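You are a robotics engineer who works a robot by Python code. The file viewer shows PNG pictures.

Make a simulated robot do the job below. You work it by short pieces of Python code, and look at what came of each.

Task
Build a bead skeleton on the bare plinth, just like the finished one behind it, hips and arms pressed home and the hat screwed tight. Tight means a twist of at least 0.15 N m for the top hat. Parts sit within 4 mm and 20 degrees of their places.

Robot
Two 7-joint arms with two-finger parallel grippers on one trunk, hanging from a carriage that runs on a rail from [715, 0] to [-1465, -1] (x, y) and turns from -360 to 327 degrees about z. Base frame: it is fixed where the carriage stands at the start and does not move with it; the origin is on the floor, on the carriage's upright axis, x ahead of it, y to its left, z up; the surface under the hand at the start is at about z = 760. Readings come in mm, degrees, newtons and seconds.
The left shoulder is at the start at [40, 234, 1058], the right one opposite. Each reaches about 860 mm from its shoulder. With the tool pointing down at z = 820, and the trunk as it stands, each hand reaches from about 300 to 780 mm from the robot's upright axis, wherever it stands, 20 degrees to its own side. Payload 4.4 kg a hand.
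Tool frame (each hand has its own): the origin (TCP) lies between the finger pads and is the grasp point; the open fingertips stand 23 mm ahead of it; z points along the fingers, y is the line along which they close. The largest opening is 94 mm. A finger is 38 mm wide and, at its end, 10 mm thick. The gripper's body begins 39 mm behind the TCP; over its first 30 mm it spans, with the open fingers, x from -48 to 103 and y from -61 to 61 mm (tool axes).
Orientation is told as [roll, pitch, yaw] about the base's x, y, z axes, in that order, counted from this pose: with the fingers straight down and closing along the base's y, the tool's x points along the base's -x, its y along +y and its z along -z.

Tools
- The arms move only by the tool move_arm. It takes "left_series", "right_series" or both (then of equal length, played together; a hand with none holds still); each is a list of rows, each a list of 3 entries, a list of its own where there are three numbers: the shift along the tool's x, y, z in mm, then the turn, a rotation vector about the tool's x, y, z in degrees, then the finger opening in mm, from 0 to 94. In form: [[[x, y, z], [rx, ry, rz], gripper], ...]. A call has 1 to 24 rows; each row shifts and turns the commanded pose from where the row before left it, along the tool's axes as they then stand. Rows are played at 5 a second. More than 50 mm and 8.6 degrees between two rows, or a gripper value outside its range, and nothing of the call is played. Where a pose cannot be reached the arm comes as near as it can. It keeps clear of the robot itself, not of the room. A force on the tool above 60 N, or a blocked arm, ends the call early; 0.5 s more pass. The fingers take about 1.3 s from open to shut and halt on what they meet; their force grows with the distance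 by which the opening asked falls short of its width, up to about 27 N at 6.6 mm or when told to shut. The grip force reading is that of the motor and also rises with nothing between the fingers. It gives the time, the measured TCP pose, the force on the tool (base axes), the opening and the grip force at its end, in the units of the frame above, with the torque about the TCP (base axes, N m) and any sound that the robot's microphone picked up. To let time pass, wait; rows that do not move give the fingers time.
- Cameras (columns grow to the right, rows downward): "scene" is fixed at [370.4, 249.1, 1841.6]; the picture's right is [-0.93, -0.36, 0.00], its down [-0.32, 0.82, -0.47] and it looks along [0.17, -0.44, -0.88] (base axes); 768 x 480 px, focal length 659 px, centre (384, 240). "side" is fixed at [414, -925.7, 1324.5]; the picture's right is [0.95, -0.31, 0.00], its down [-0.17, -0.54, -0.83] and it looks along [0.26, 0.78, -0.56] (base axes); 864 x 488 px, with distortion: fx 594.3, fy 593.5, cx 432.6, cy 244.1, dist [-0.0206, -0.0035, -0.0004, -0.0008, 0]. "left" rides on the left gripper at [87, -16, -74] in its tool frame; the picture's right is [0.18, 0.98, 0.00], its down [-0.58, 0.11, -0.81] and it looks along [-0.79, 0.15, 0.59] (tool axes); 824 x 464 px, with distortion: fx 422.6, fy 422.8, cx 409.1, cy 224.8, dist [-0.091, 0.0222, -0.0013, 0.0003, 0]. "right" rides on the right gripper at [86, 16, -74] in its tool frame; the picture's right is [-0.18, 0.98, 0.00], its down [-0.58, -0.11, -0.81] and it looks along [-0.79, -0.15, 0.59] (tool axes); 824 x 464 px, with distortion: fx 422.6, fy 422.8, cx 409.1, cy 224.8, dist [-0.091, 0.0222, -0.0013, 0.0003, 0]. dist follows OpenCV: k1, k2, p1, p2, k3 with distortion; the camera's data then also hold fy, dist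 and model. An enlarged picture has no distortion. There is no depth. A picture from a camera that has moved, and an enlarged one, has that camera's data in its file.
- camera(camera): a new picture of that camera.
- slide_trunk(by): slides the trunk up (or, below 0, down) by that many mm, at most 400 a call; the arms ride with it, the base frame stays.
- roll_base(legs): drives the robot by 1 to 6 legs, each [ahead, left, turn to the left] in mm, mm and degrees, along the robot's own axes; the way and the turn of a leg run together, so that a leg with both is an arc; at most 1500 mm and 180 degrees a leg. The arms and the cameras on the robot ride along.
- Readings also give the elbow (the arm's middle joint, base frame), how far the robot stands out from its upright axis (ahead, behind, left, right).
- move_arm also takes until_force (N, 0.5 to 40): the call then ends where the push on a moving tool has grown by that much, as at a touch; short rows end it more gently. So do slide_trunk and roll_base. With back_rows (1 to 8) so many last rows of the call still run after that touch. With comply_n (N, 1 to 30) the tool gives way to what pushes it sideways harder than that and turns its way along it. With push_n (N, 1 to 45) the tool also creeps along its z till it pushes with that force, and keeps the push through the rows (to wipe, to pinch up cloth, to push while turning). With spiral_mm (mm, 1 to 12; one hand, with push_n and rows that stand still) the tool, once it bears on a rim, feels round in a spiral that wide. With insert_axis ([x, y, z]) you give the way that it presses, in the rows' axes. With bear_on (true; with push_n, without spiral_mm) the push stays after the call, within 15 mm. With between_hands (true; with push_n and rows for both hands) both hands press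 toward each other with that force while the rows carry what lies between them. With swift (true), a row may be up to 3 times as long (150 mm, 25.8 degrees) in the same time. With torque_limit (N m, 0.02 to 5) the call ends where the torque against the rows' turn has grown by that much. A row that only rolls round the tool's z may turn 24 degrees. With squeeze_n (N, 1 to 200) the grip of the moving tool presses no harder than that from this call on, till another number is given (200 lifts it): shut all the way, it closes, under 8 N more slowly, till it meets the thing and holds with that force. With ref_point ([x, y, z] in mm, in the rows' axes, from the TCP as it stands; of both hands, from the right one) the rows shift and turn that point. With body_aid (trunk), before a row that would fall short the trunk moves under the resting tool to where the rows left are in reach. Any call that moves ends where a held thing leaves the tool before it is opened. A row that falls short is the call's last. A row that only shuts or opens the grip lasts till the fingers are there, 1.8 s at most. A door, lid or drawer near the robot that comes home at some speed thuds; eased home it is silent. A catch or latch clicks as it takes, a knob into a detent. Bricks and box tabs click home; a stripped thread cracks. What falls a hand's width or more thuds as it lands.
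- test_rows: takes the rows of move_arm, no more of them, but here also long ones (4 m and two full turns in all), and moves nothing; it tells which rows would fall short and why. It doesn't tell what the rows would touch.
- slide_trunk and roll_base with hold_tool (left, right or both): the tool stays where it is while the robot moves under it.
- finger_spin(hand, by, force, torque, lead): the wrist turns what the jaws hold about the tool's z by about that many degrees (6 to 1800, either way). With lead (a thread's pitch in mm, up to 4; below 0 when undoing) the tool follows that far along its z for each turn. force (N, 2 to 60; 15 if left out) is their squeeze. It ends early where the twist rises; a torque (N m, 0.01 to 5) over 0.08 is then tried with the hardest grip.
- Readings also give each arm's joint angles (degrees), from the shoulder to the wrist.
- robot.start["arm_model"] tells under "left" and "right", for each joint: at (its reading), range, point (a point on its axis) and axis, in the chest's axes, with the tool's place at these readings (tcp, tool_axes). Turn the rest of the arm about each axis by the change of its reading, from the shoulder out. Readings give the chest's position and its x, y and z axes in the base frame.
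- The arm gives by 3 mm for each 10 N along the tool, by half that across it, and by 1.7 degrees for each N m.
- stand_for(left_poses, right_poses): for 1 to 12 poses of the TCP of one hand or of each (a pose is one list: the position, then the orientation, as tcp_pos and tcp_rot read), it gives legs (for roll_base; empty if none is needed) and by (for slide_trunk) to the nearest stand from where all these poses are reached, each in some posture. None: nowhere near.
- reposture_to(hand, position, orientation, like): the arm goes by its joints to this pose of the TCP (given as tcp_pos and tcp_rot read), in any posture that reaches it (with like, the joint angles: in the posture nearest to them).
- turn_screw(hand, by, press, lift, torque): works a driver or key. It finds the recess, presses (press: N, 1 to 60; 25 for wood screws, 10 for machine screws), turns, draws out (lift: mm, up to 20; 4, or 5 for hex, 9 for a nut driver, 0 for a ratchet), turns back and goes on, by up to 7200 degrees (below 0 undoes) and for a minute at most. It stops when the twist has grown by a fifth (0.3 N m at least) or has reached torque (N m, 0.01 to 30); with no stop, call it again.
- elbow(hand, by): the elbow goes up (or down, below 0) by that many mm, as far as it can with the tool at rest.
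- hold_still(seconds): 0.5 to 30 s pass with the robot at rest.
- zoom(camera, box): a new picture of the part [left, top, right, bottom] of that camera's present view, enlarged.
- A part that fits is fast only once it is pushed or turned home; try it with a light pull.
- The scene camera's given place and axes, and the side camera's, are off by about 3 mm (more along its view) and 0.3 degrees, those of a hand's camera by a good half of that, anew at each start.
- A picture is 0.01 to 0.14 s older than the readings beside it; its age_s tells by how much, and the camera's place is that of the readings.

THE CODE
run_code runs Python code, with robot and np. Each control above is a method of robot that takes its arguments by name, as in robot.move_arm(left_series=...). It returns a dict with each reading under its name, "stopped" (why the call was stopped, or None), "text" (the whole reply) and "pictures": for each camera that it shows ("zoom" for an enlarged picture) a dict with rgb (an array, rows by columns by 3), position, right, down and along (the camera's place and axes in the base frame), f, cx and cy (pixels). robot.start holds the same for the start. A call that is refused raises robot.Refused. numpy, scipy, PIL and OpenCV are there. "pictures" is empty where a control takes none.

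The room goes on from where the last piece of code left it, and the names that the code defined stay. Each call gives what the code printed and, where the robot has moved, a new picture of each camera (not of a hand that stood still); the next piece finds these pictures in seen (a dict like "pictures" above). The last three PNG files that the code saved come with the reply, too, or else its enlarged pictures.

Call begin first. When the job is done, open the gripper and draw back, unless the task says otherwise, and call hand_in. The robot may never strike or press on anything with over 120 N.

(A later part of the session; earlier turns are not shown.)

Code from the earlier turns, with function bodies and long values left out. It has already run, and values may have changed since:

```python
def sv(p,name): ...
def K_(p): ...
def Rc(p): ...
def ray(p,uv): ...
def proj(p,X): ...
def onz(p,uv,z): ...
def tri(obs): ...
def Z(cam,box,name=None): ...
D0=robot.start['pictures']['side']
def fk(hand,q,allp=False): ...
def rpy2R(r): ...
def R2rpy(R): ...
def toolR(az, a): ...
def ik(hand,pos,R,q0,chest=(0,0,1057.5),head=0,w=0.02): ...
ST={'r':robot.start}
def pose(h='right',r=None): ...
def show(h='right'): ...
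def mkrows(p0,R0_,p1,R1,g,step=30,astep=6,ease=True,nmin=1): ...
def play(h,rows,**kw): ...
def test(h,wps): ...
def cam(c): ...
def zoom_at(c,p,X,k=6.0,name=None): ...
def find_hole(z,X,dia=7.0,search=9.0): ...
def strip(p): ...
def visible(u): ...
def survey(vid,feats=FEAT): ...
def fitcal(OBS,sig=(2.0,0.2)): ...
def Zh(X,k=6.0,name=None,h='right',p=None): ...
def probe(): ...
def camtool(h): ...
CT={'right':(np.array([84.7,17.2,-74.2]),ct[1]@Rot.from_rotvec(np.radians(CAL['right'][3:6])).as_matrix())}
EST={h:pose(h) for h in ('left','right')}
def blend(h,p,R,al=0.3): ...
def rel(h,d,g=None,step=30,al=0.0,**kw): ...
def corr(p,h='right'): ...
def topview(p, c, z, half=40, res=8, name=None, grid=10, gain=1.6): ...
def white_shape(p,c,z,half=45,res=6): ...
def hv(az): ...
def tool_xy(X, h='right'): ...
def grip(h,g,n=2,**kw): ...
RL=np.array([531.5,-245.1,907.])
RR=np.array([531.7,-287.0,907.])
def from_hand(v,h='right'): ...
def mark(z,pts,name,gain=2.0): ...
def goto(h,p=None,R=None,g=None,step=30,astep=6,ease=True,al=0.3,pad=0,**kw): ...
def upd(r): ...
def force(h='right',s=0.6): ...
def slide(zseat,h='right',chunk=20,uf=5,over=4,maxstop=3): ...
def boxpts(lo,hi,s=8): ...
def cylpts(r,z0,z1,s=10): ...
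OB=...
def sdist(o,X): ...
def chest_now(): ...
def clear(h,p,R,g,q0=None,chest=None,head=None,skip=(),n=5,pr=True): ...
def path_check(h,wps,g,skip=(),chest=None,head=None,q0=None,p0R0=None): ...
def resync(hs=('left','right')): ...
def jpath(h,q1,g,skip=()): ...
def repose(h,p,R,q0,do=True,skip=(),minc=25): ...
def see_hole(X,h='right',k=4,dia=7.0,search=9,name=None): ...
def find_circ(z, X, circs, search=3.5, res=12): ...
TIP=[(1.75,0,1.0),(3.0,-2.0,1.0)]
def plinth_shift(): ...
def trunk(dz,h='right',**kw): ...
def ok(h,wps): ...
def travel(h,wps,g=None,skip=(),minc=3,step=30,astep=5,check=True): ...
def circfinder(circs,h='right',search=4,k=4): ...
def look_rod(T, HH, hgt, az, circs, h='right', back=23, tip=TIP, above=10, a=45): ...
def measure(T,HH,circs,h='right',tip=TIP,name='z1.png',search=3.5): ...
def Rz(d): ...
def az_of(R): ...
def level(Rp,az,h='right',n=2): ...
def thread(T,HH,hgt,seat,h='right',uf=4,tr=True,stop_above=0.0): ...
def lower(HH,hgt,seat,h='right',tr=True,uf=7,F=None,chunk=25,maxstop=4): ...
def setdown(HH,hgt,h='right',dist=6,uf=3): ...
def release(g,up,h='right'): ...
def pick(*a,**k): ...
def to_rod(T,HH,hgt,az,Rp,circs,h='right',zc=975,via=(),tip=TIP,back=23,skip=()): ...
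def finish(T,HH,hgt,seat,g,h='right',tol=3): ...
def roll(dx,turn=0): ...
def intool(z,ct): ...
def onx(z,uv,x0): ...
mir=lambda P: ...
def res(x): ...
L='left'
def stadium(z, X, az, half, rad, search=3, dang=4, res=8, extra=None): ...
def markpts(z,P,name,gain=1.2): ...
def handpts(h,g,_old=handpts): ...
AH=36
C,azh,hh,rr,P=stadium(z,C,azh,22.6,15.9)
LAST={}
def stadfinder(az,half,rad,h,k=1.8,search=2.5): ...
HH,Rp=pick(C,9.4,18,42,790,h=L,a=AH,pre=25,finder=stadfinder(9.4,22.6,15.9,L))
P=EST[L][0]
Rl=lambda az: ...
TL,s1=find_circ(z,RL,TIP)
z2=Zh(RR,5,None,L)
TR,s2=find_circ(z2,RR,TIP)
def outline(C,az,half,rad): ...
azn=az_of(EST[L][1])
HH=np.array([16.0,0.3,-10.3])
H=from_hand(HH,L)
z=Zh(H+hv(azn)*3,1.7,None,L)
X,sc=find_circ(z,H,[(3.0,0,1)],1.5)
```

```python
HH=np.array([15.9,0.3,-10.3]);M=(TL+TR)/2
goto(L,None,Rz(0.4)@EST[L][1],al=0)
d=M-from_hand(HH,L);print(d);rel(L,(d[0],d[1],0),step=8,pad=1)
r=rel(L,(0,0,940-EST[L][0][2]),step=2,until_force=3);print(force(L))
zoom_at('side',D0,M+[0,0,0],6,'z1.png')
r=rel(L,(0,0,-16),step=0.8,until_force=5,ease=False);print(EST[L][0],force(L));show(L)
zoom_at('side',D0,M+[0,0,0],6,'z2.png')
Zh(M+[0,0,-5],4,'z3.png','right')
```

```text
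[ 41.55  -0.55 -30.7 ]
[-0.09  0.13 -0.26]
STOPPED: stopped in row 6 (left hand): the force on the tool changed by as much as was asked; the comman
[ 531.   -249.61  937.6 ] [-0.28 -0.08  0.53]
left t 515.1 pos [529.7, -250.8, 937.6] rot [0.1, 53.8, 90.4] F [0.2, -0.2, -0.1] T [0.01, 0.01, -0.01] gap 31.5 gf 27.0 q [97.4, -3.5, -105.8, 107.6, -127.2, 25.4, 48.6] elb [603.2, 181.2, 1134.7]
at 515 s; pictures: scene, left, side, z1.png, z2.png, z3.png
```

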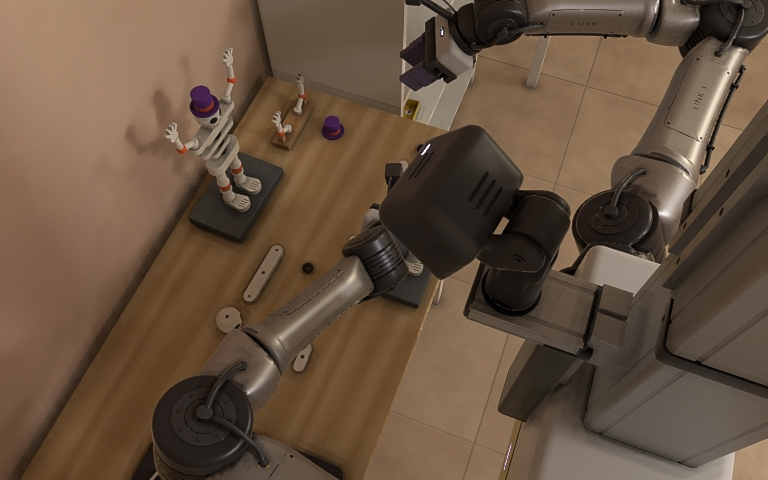

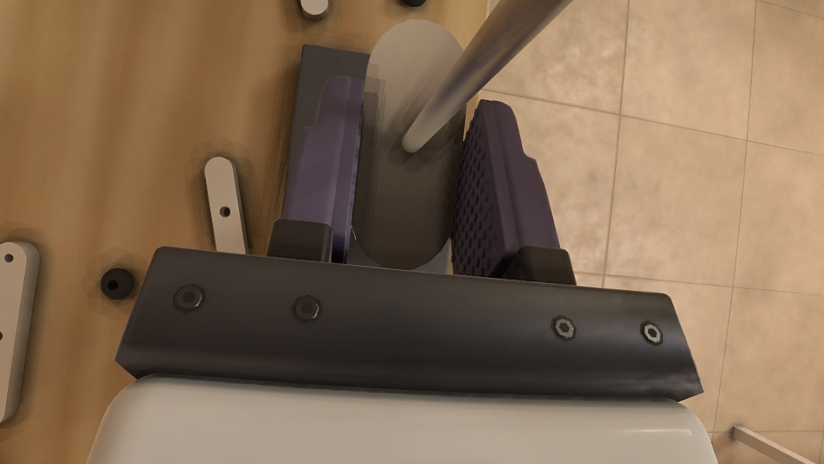

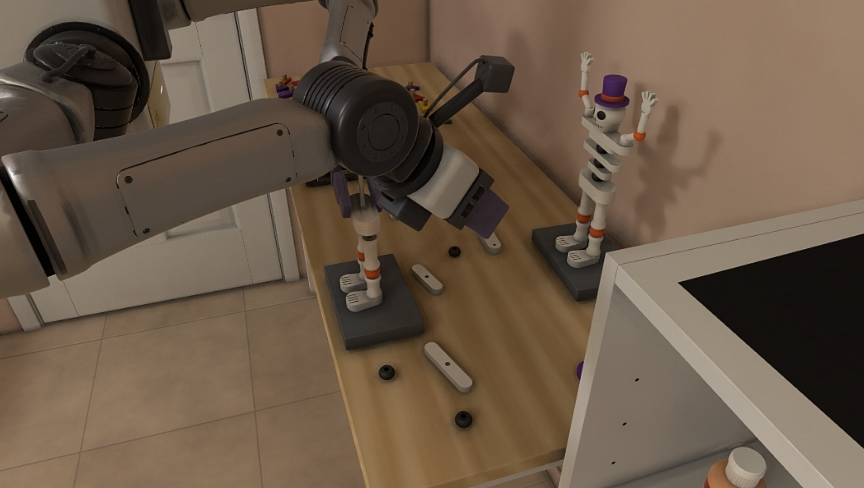

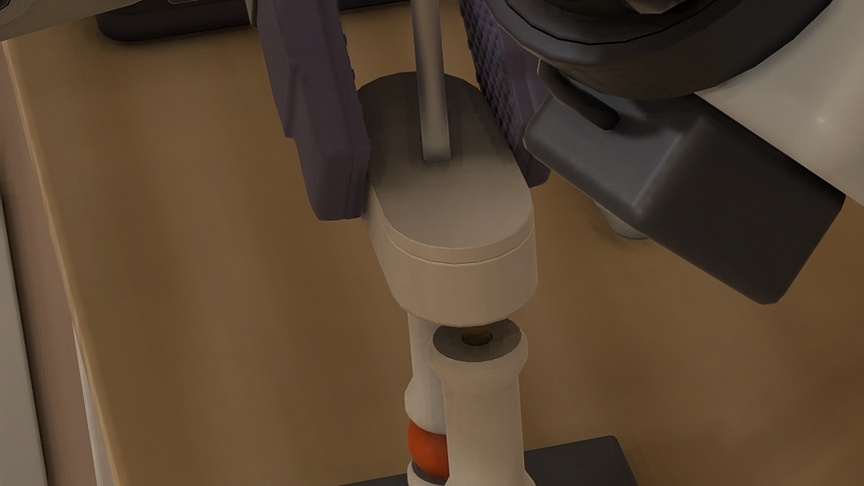

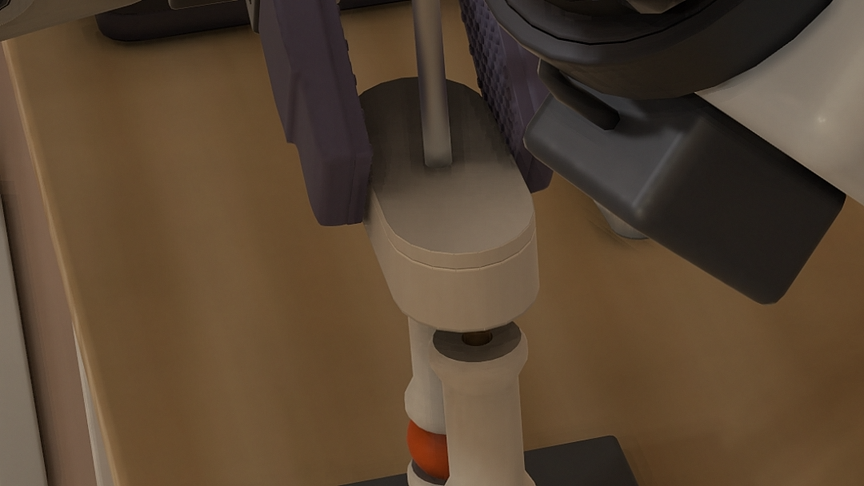

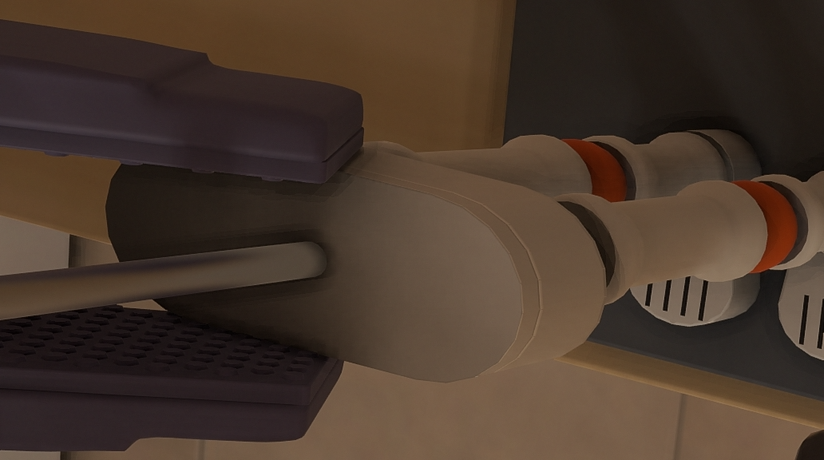

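```python
def ft(h,s=0.8):
    r=upd(robot.hold_still(seconds=s));return np.array(r.get(h+'_mean force',r[h+'_wrist_force'])),np.array(r[h+'_torque'])
def lm(h=L):
    X=circfinder([(3.5,0,1)],h,4,5)(np.array([623.5,-238.,771]));return X
print('ribM',lm())
for i in range(7):
    rel(L,(0,0,-0.5));F,Tq=ft(L);print(EST[L][0],pose(L)[0],F,Tq,lm())
    if F[2]>8.5: break
s2=zoom_at('side',D0,M+[0,0,0],6,'z2.png')
def ony(p,uv,y):
    o,v=ray(p,uv);return o+v*(y-o[1])/v[1]
print(ony(s2,(477,338),-286.5),ony(s2,(438,159),-265.5))
```

```text
ribM [ 626.   -237.08  771.  ]
[ 531.   -249.61  937.1 ] [ 529.7 -250.8  937.5] [-0.53  0.27  2.13] [-0.04  0.02  0.  ] [ 625.75 -236.83  771.  ]
[ 531.   -249.61  936.6 ] [ 529.8 -250.8  937.5] [-0.19  0.38  2.86] [-0.02  0.    0.01] [ 625.58 -236.83  771.  ]
[ 531.   -249.61  936.1 ] [ 529.8 -250.8  937.5] [ 0.03 -0.15  2.89] [-0.02  0.    0.03] [ 625.42 -236.92  771.  ]
[ 531.   -249.61  935.6 ] [ 529.8 -250.8  937.5] [-0.59  0.11  5.58] [0.   0.02 0.01] [ 625.25 -236.75  771.  ]
[ 531.   -249.61  935.1 ] [ 529.9 -250.8  937.5] [-1.72 -0.22  5.58] [ 0.01  0.04 -0.02] [ 625.33 -236.67  771.  ]
[ 531.   -249.61  934.6 ] [ 530.  -250.8  937.5] [-1.48  0.06  5.23] [0.03 0.   0.  ] [ 625.08 -236.67  771.  ]
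[ 531.   -249.61  934.1 ] [ 529.9 -250.7  937.5] [ 0.15 -1.5   5.41] [ 0.02 -0.01  0.01] [ 624.5  -236.83  771.  ]
[ 535.56 -286.5   894.07] [ 533.77 -265.5   928.34]
at 523 s; pictures: scene, side, z2.png
```

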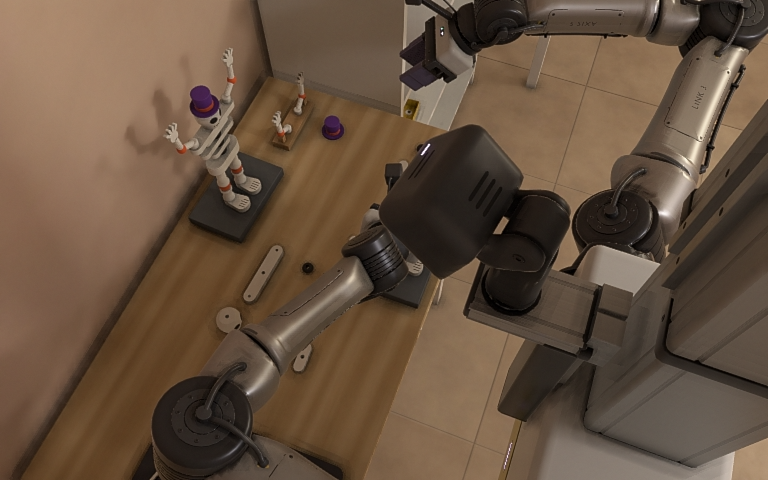

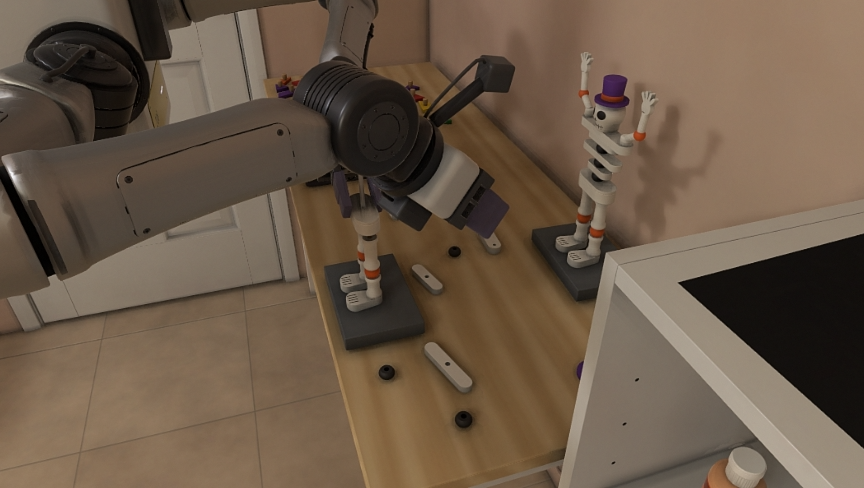

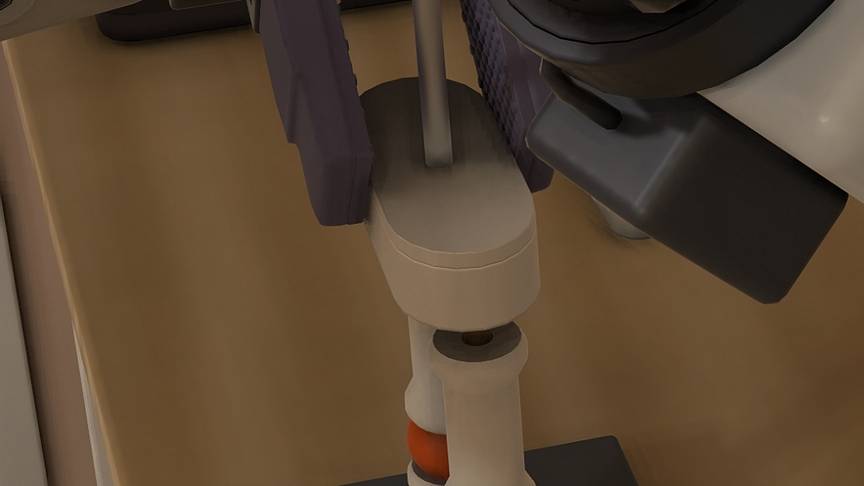

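```python
rel(L,(0,0,5.5),step=2)
pl=dict(cam(L));Rk=rpy2R([0.1,53.8,89.7]);pl['position']=np.array([489.45,-249.06,948])+Rk@CT[L][0];pl['right'],pl['down'],pl['along']=(Rk@CT[L][1]).T
ref=onz(pl,(169.3,204.2),771);print('ribM at look',ref,'tips',onz(pl,(279,200),907),onz(pl,(290.5,85),907))
print('now',lm())
rel(L,(1.7,0,0),pad=2);print('now',lm(),pose(L)[0])
s2=zoom_at('side',D0,M+[0,0,0],6,'z2.png')
```

```text
ribM at look [ 623.86 -238.25  771.  ] tips [ 531.36 -244.42  907.  ] [ 531.88 -286.53  907.  ]
now [ 624.33 -236.5   771.  ]
now [ 625.17 -236.83  771.  ] [ 533.  -251.2  940. ]
at 525 s; pictures: scene, side, z2.png
```

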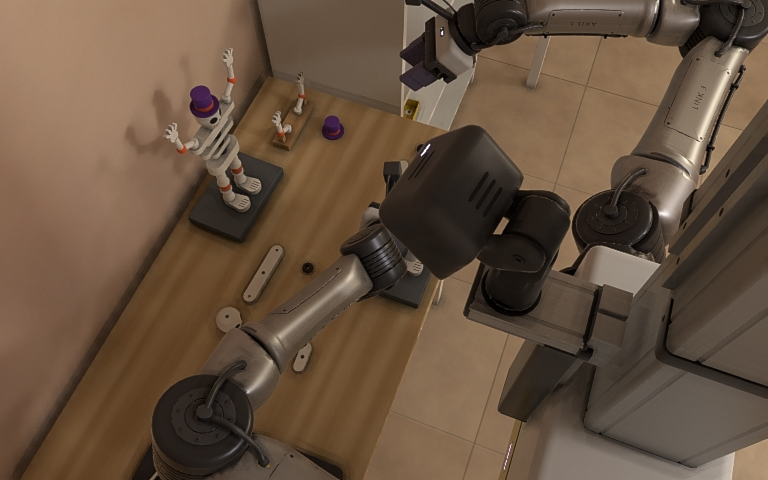

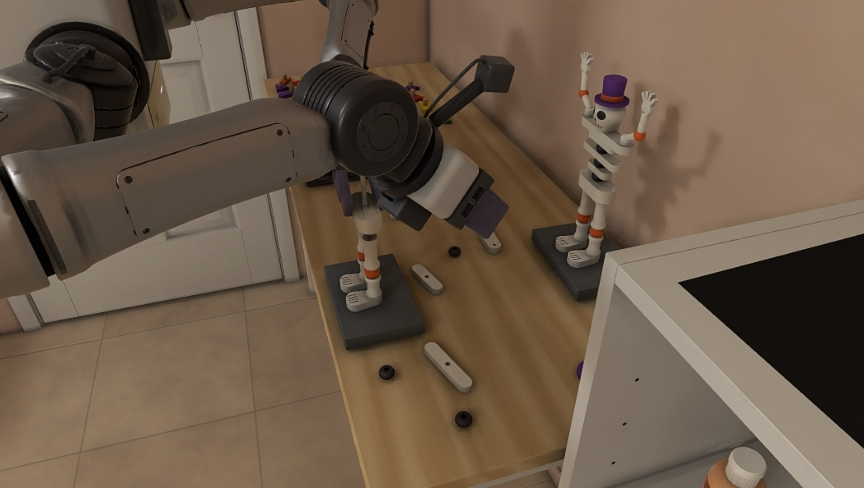

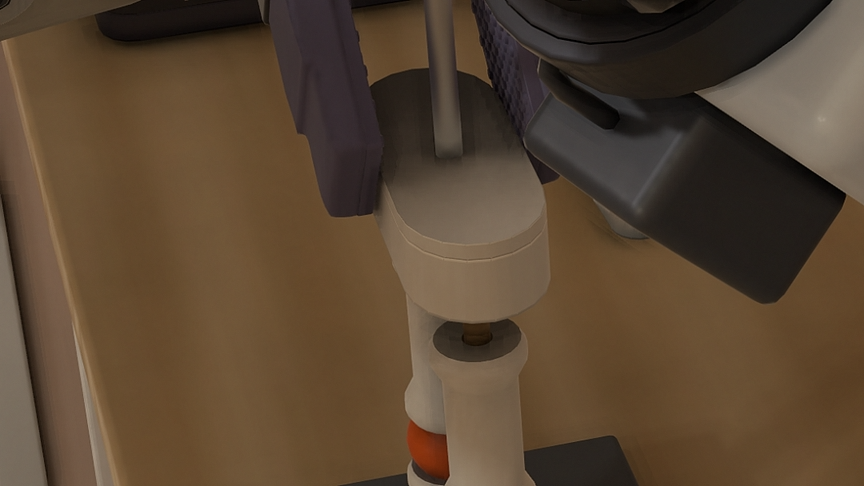

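```python
rel(L,(-0.4,1.4,0),pad=2);print('now',lm(),pose(L)[0])
r=rel(L,(0,0,-16),step=0.8,until_force=5,ease=False);print(EST[L][0],ft(L),lm());show(L)
s2=zoom_at('side',D0,M+[0,0,0],6,'z2.png')
```

```text
now [ 624.25 -236.67  771.  ] [ 533.5 -249.4  939.9]
[ 532.3  -248.21  923.6 ] (array([-0.61,  2.08, -0.46]), array([ 0.03,  0.01, -0.01])) [ 624.83 -237.08  771.  ]
left t 530.6 pos [531.8, -248.2, 926.5] rot [0.2, 53.7, 90.4] F [-0.8, 2.3, -0.5] T [0.03, 0.01, -0.01] gap 31.5 gf 26.9 q [95.4, -3.4, -106.2, 107.0, -128.1, 25.6, 47.6] elb [604.7, 183.9, 1117.5]
at 531 s; pictures: scene, left, side, z2.png
```

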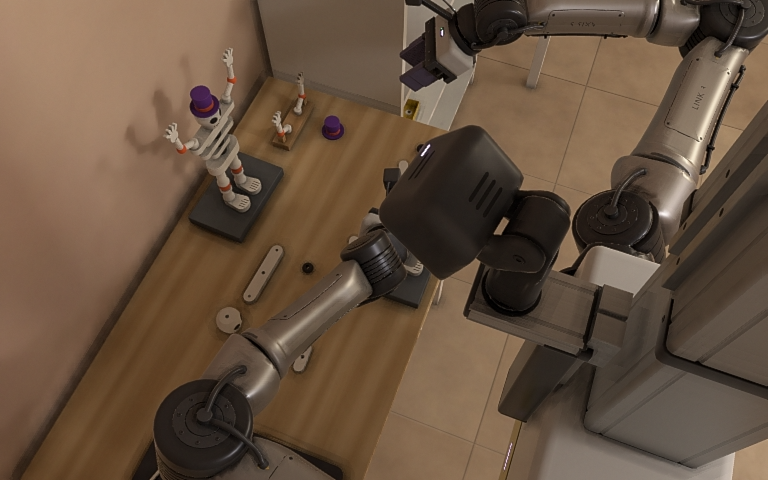

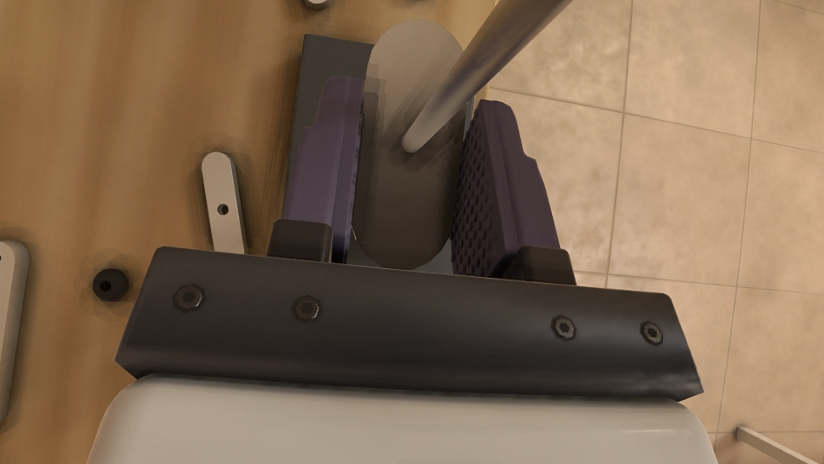

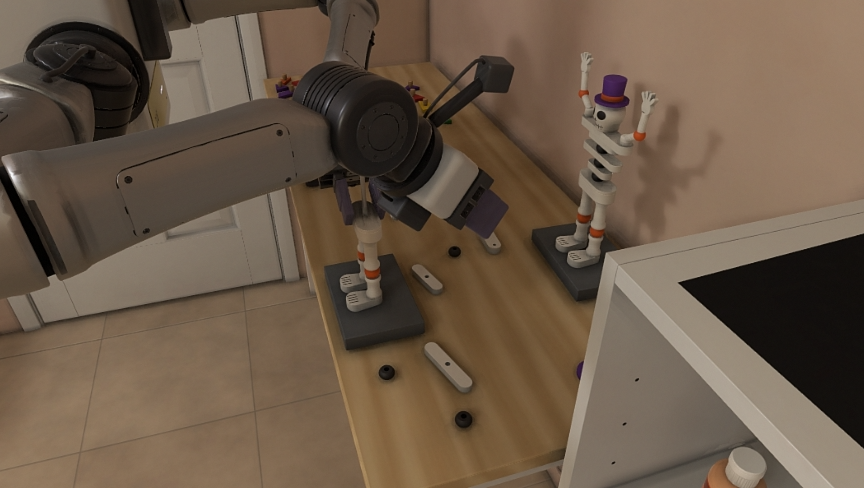

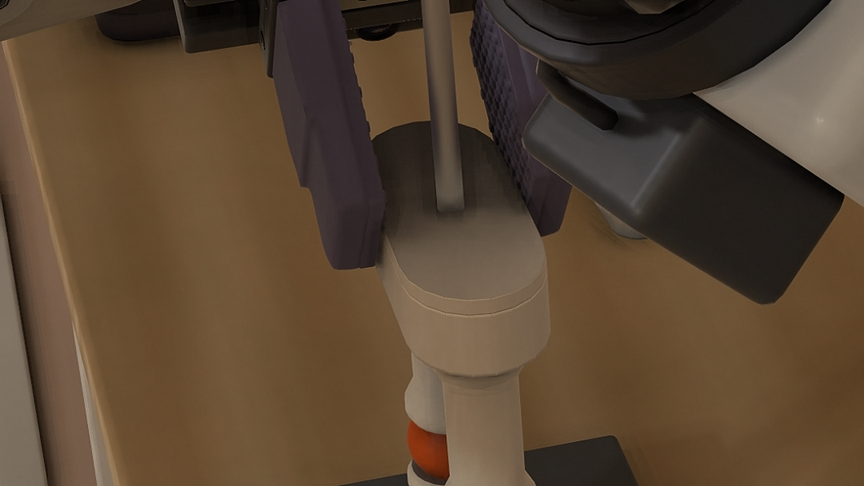

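```python
def press(h,Fmax,n=25,dF=3.0,verbose=True,cb=None):
    R=EST[h][1];zt=R[:,2];Cm=0.15*np.eye(3)+0.15*np.outer(zt,zt);F,Tq=ft(h);log=[]
    for i in range(n):
        want=np.array([-0.7*F[0],-0.7*F[1],min(dF,max(Fmax+1-F[2],0.5))])
        r=rel(h,-Cm@want);F,Tq=ft(h,0.6);log.append((pose(h)[0],F))
        if verbose: print('  ',EST[h][0],pose(h)[0],F,Tq,ST['r'][h+'_finger_gap'],cb() if cb else '')
        if F[2]>Fmax: break
    return log
lg=press(L,22,n=16,cb=lm)
s2=zoom_at('side',D0,M+[0,0,0],6,'z2.png')
```

```text
[ 532.21 -248.06  923.1 ] [ 532.4 -248.6  924. ] [ 0.15  0.21 -0.47] [ 0.02 -0.03  0.  ] 31.5 [ 624.83 -236.83  771.  ]
  !! heard: snap
   [ 532.22 -248.24  922.5 ] [ 532.2 -248.4  924.2] [-0.37  0.84  3.18] [0.02 0.04 0.04] 31.5 [ 624.75 -237.    771.  ]
   [ 532.18 -248.31  921.94] [ 532.3 -248.4  924.2] [-0.46  0.99  3.38] [ 0.   -0.03  0.02] 31.5 [ 624.58 -237.08  771.  ]
   [ 532.14 -248.35  921.38] [ 532.3 -248.4  924.2] [-0.85  0.82  2.81] [ 0.04 -0.04  0.03] 31.5 [ 624.33 -237.08  771.  ]
   [ 532.05 -248.42  920.81] [ 532.2 -248.4  924.2] [1.01 1.56 4.85] [0.02 0.05 0.  ] 31.5 [ 624.08 -237.17  771.  ]
   [ 532.15 -248.36  920.28] [ 532.2 -248.4  924.2] [1.01 0.83 4.79] [ 0.02  0.06 -0.01] 31.5 [ 624.08 -237.17  771.  ]
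   [ 532.26 -248.44  919.72] [ 532.3 -248.4  924.2] [-1.56  3.07  5.46] [0.04 0.01 0.  ] 31.5 [ 624.   -237.25  771.  ]
   [ 532.1  -248.12  919.27] [ 532.3 -248.4  924.2] [-1.41  2.67  7.6 ] [0.05 0.02 0.03] 31.5 [ 623.75 -236.83  771.  ]
  (pose off by [ 0.35 -0.53  5.41] )
   [ 532.3 -248.4  924.2] [ 532.3 -248.4  924.2] [-1.79  2.61 10.16] [0.09 0.   0.05] 31.5 [ 625.25 -236.92  771.  ]
   [ 532.11 -248.16  923.72] [ 532.2 -248.4  924.2] [ 0.48  1.34 12.64] [ 0.12  0.07 -0.02] 31.5 [ 624.92 -236.58  771.  ]
   [ 532.16 -248.14  923.18] [ 532.2 -248.4  924.2] [ 0.49  1.53 12.42] [0.12 0.05 0.01] 31.5 [ 624.83 -236.58  771.  ]
   [ 532.21 -248.09  922.65] [ 532.3 -248.4  924.2] [-1.79  2.97 15.41] [0.12 0.02 0.07] 31.5 [ 624.75 -236.33  771.  ]
   [ 532.03 -247.79  922.19] [ 532.2 -248.4  924.2] [-0.1   1.48 14.27] [0.11 0.09 0.01] 31.5 [ 624.33 -236.    771.  ]
   [ 532.02 -247.75  921.66] [ 532.2 -248.4  924.2] [ 0.65  1.82 14.87] [0.08 0.04 0.03] 31.5 [ 624.17 -236.    771.  ]
   [ 532.08 -247.65  921.15] [ 532.2 -248.3  924.1] [-1.09  1.96 17.  ] [0.02 0.03 0.07] 31.5 [ 624.   -235.42  771.  ]
   [ 531.97 -247.52  920.64] [ 532.2 -248.3  924. ] [-1.69  1.83 18.76] [0.03 0.02 0.06] 31.5 [ 623.75 -234.92  771.  ]
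at 547 s; pictures: scene, side, z2.png
```

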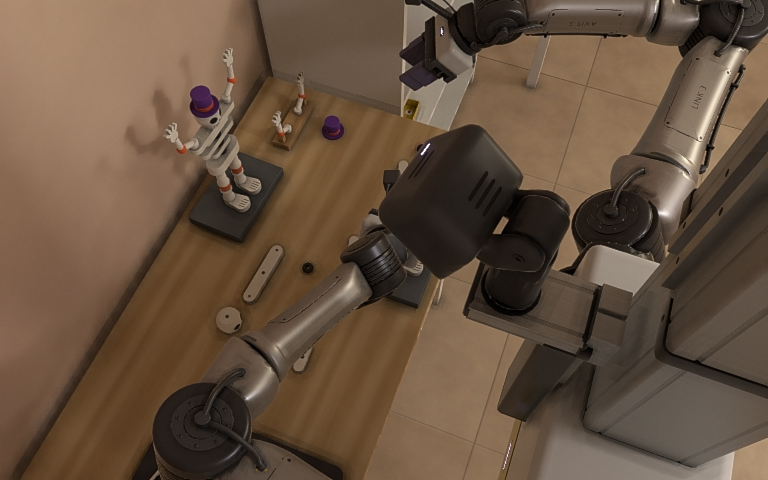

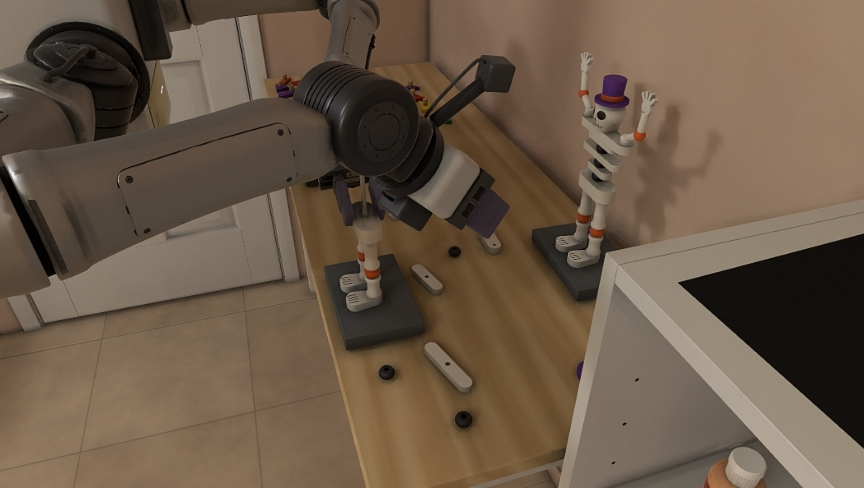

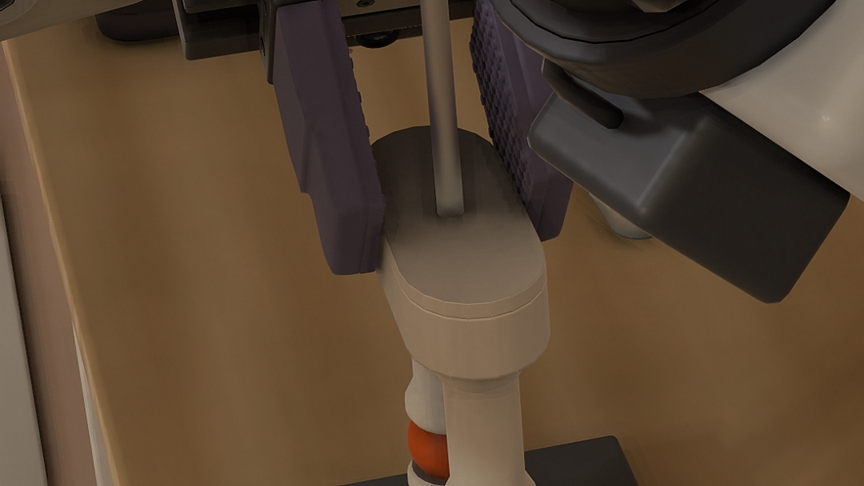

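```python
def unload(h,target=0.0,tol=1.0,n=14):
    R=EST[h][1];zt=R[:,2];Cm=0.15*np.eye(3)+0.15*np.outer(zt,zt);F,Tq=ft(h)
    for i in range(n):
        want=np.array([-0.8*F[0],-0.8*F[1],np.clip(target-F[2],-8,3)])
        if abs(F[2]-target)<tol: break
        p=EST[h][0].copy();rel(h,-Cm@want);F,Tq=ft(h,0.6);print('  ',pose(h)[0],F)
    return F
unload(L)
for i in range(5):
    rel(L,(0,0,0.5));F,Tq=ft(L);print('pull',pose(L)[0],F)
    if F[2]<-2.5: break
s2=zoom_at('side',D0,M+[0,0,0],6,'z2.png')
unload(L)
```

```text
[ 532.3 -248.3  924. ] [-0.98  1.41 13.32]
   [ 532.2 -248.3  924. ] [-0.26 -0.62 11.17]
   [ 532.2 -248.3  924. ] [ 1.1  -3.18  5.21]
   [ 532.2 -248.3  924. ] [ 1.5  -3.43  3.07]
   [ 532.2 -248.3  924. ] [ 0.75 -1.58  2.16]
   [ 532.2 -248.3  924. ] [ 1.5  -4.37  2.45]
   [ 532.2 -248.3  924. ] [ 1.4  -3.92  2.61]
   [ 532.2 -248.3  924. ] [ 0.78 -1.92  2.64]
   [ 532.2 -248.3  924. ] [ 0.49 -2.36 -0.16]
pull [ 532.2 -248.4  924. ] [-0.18  0.21 -0.5 ]
  (pose off by [-0.28 -0.77 -5.26] )
pull [ 532.3 -248.4  924. ] [-1.94 -0.47 -4.26]
   [ 532.3 -248.4  924. ] [-1.77  2.11 -1.35]
   [ 532.3 -248.4  924. ] [-0.88  0.57 -0.79]
at 562 s; pictures: scene, side, z2.png
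```

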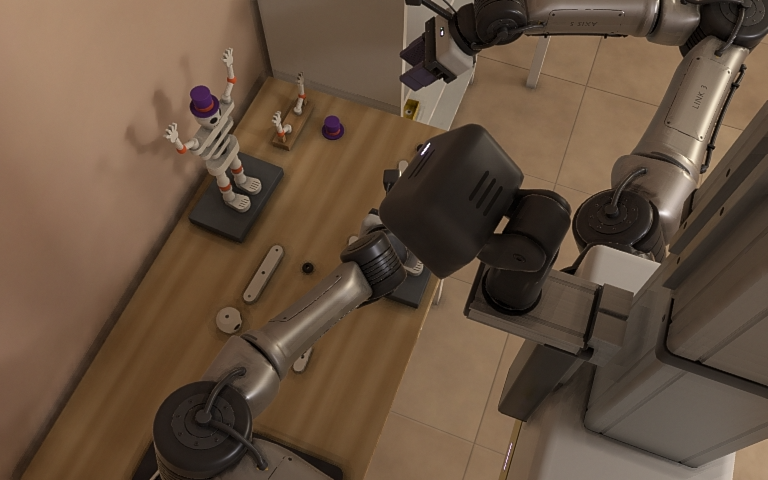

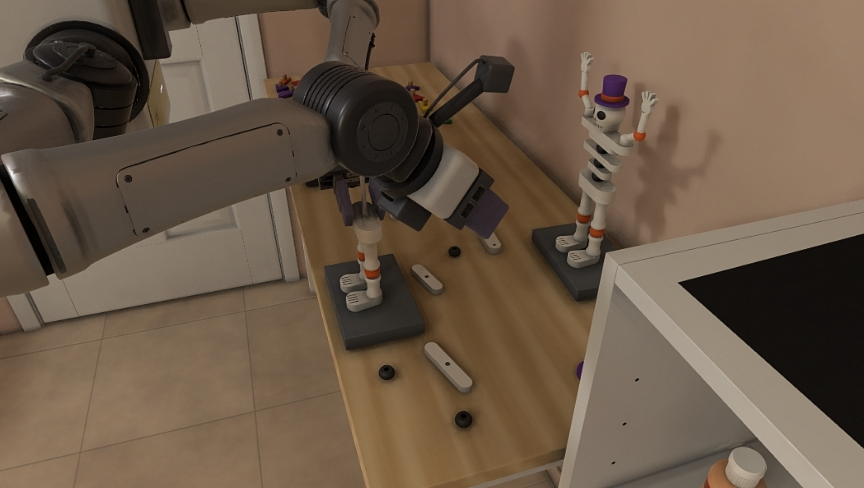

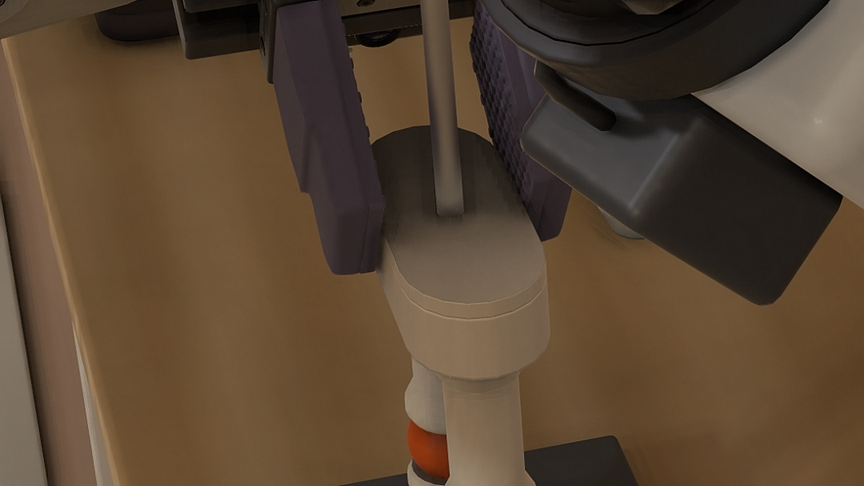

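```python
grip(L,46,3);resync([L])
r=rel(L,(0,15,25),step=6,until_force=5);r=rel(L,(0,20,30),step=10)
trunk(100,L)
OB['skel']=('b',[515,-305,783],[547,-226,915]);OB['spine']=('c',[531.3,-265.5],4,1041)
travel(L,[((531,-230,1090),toolR(-90,45))],g=50,minc=2);goto(L,(531,-238,1082),step=5,pad=1);show(L);print(ST['r']['chest position'])
SP=np.array([531.3,-265.5,1040.]);STIP=[(1.9,0,1.0),(3.0,-1.2,1.0)]
z=Zh(SP,6,None,L);X,sc=find_circ(z,SP,STIP);print(X,sc);mark(z,[(X,3.8,(255,0,0)),(X-[0,0,1.2],6,(0,255,0))],'z1.png',1.2)
zs=zoom_at('side',D0,SP+[0,0,-60],2.5,'z2.png')
```

```text
clear [(41, 'fing-spine'), (96, 'body-spine'), (140, 'fing-skel'), (157, 'wrist-spine')]
left t 570.4 pos [530.5, -238.5, 1082.2] rot [0.4, 45.3, 90.6] F [-0.6, 0.2, 0.5] T [0.01, 0.01, -0.01] gap 49.7 gf 0.1 q [114.6, -5.7, -109.9, 107.9, -100.9, 20.9, 38.7] elb [573.4, 172.9, 1333.2]
[194.8, -0.2, 1192.3]
[ 532.22 -265.75 1040.  ] 4.638033866882324
at 570 s; pictures: scene, right, left, side, z1.png, z2.png
```

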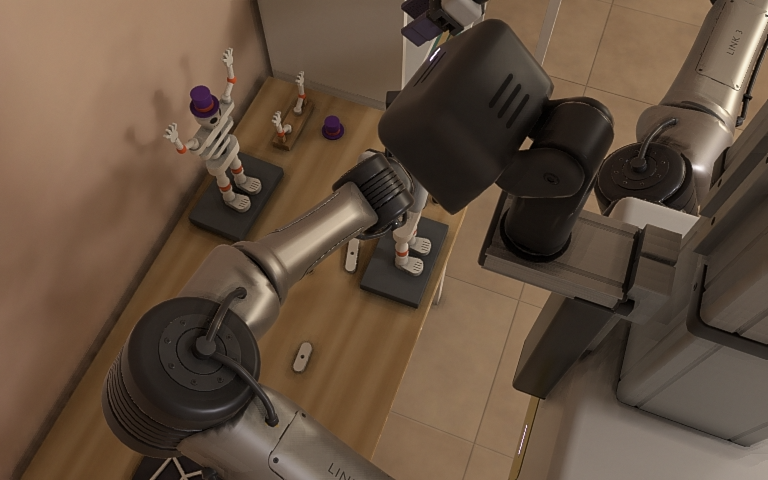

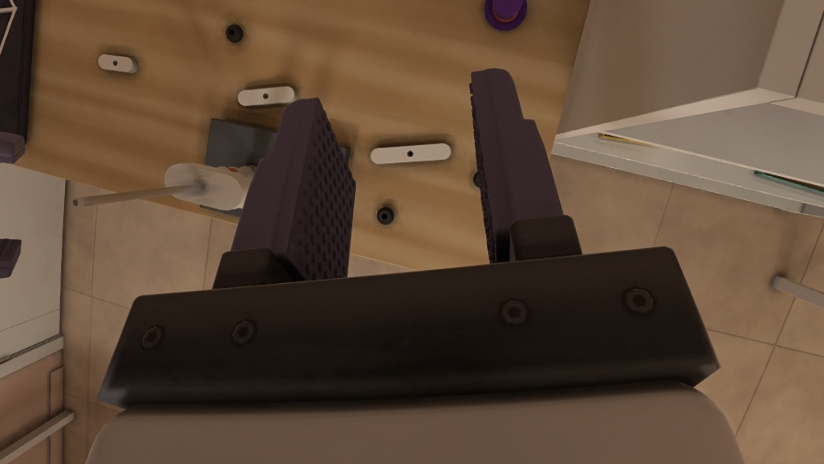

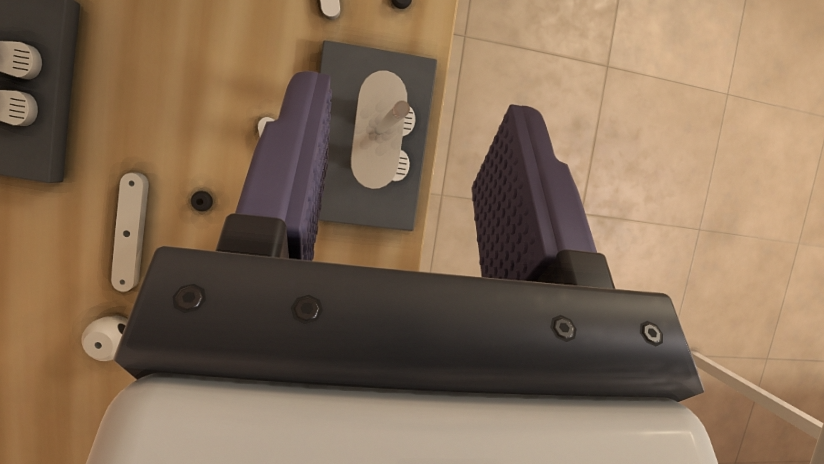

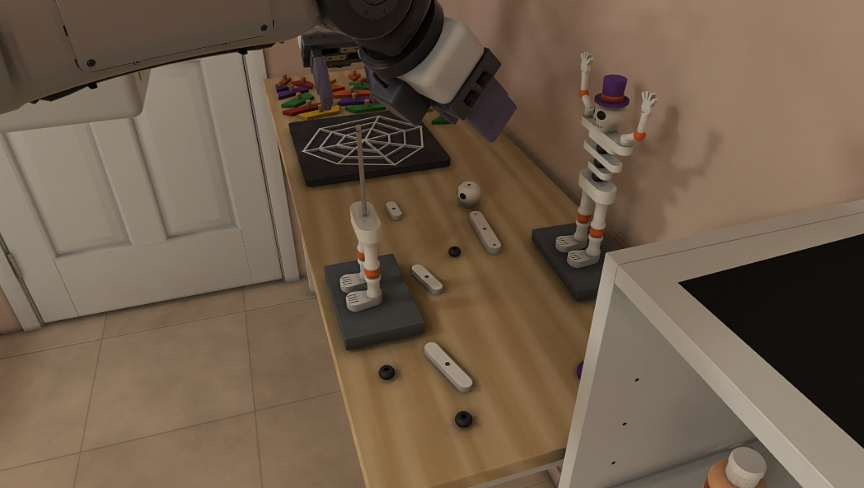

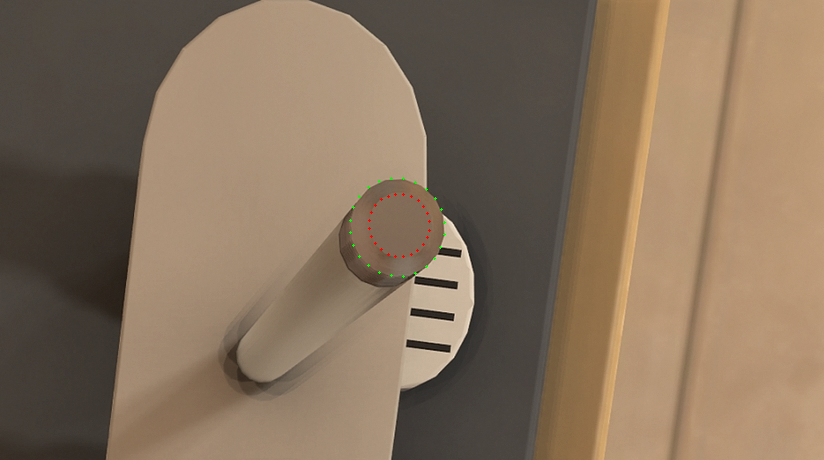

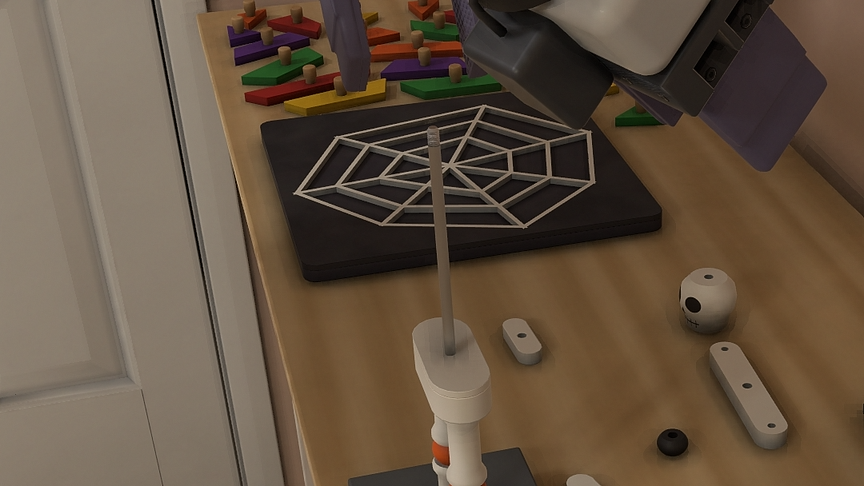

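```python
print(ony(zs,(433,128),-265.5),ony(zs,(450,352),-265.5))
SP=np.array([531.8,-265.6,1040.])
bA=np.array([688,-184.5,773.])
t=bA-hv(-90)*3
ok(L,[((t[0],t[1],1085),toolR(-90,45)),((t[0],t[1],789),toolR(-90,45))])
travel(L,[((600,-200,1090),toolR(-90,45)),((t[0],t[1],1000),toolR(-90,45)),((t[0],t[1],860),toolR(-90,45))],g=50);show(L)
clear(L,(t[0],t[1],790.5),toolR(-90,45),31,skip=('blackA',))
BLK=[(3.5,0,1.5),(10,-6.5,1.0)]
z=Zh(bA,4,None,L);X,sc=find_circ(z,bA,BLK,5);print(X,sc)
mark(z,[(X,7,(0,255,0)),(X-[0,0,6.5],20,(255,0,0))],'z1.png',2)
```

```text
[ 535.42 -265.5  1041.72] [ 535.47 -265.5   915.45]
  clear [(32, 'fing-spine'), (57, 'fing-blackA'), (60, 'fing-sh'), (63, 'fing-ribM')]
left t 574.8 pos [688.9, -180.5, 860.5] rot [0.2, 44.9, 90.1] F [0.2, 1.2, 0.5] T [-0.03, -0.01, 0.0] gap 49.7 gf 0.0 q [78.3, 2.0, -110.9, 77.1, -77.3, 23.9, -26.5] elb [599.1, 223.0, 1110.5]
  q [  69.    0. -109.   68.  -76.   24.  -37.] err 0.0 elb [ 580.  206. 1049.] [(21, 'fing', 'ribM'), (25, 'fing', 'sh'), (27, 'body', 'sh'), (33, 'body', 'table'), (53, 'body', 'skull')]
[ 689.5  -184.25  773.  ] 4.581275939941406
at 575 s; pictures: scene, left, side, z1.png
```

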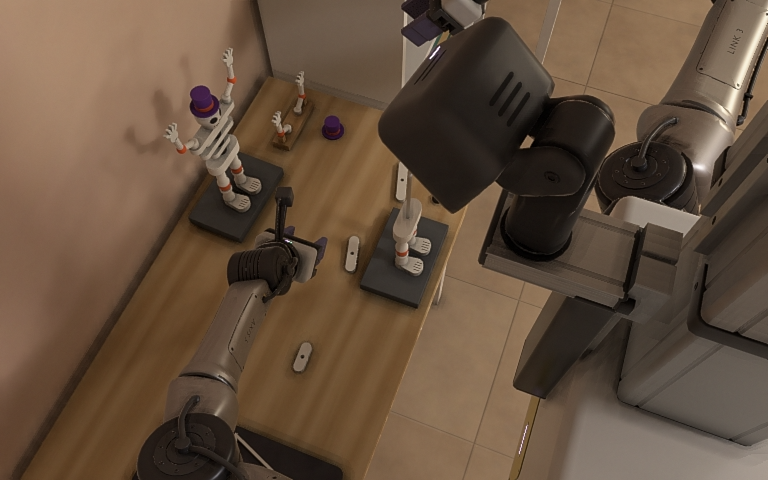

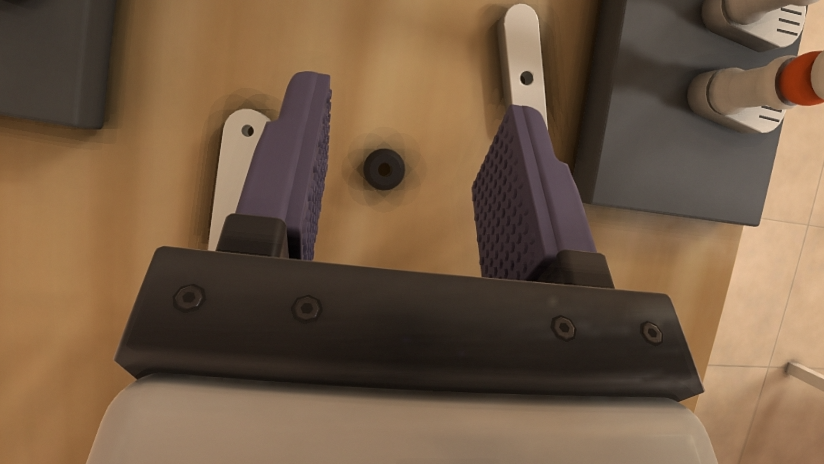

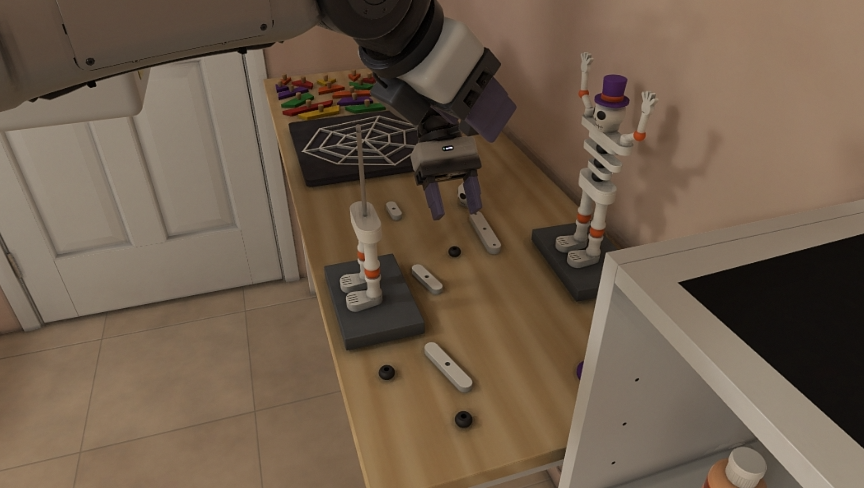

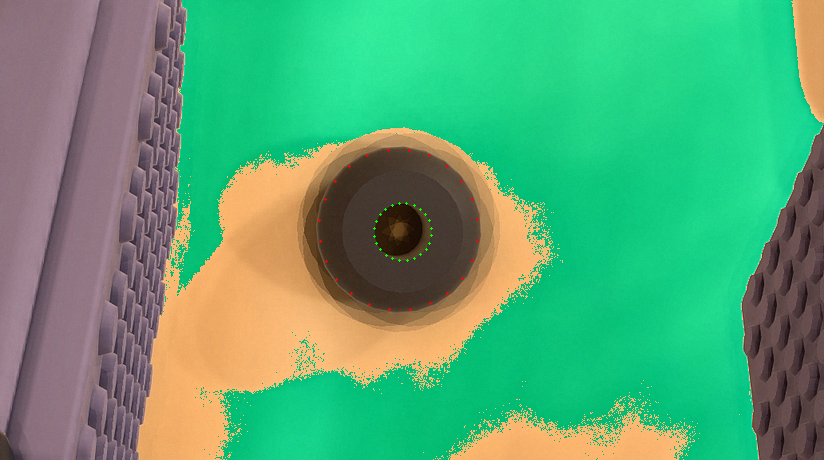

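```python
BLK=[(3.5,0,1.0),(3.5,-13,0.8),(7.2,0,0.6),(10,-6.5,1.0)]
HH,Rp=pick(X,-90,3.0,31,790.5,h=L,pre=22,finder=circfinder(BLK,L,3));del OB['blackA']
T,HH=to_rod(SP,HH,13,-90,Rp,BLK,h=L,zc=1095,tip=STIP)
```

```text
seen [ 689.5  -183.75  773.  ] [  2.61   0.16 -39.4 ]
STOPPED: stopped in row 8 (left hand): the force on the tool changed by as much as was asked; the comman
  touch at 788.9 expected 789.5
  before grip [  3.08  -0.83 -17.32]
left t 584.0 pos [689.2, -180.3, 789.8] rot [0.1, 44.8, 90.1] F [-0.3, 0.6, 0.9] T [0.01, -0.04, -0.01] gap 18.6 gf 27.0 q [68.7, 0.0, -108.8, 67.6, -75.9, 24.2, -37.4] elb [577.5, 205.2, 1048.1]
  gripped [  2.5    0.42 -17.32]
left t 585.3 pos [688.5, -180.0, 821.4] rot [0.0, 44.7, 90.2] F [-0.6, -0.3, 0.2] T [0.0, -0.02, 0.01] gap 18.6 gf 26.7 q [72.8, 1.0, -109.7, 71.9, -77.1, 24.2, -32.2] elb [586.8, 213.3, 1074.3]
  clear [(31, 'fing-spine'), (61, 'fing-ribM'), (61, 'fing-sh'), (80, 'body-sh')]
  tilt left [ 0.1   0.07 -0.2 ]
left t 590.8 pos [530.4, -240.1, 1082.0] rot [0.0, 44.9, 90.2] F [-0.4, -0.1, -0.1] T [-0.01, 0.0, 0.02] gap 18.6 gf 26.8 q [114.8, -6.3, -110.3, 107.3, -100.3, 20.8, 38.1] elb [572.4, 165.7, 1338.4]
  hole [  2.58   0.42 -17.32] 3.4 tip [ 532.13 -265.27 1040.  ] 4.4
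at 591 s; pictures: scene, left, side, z1.png
```

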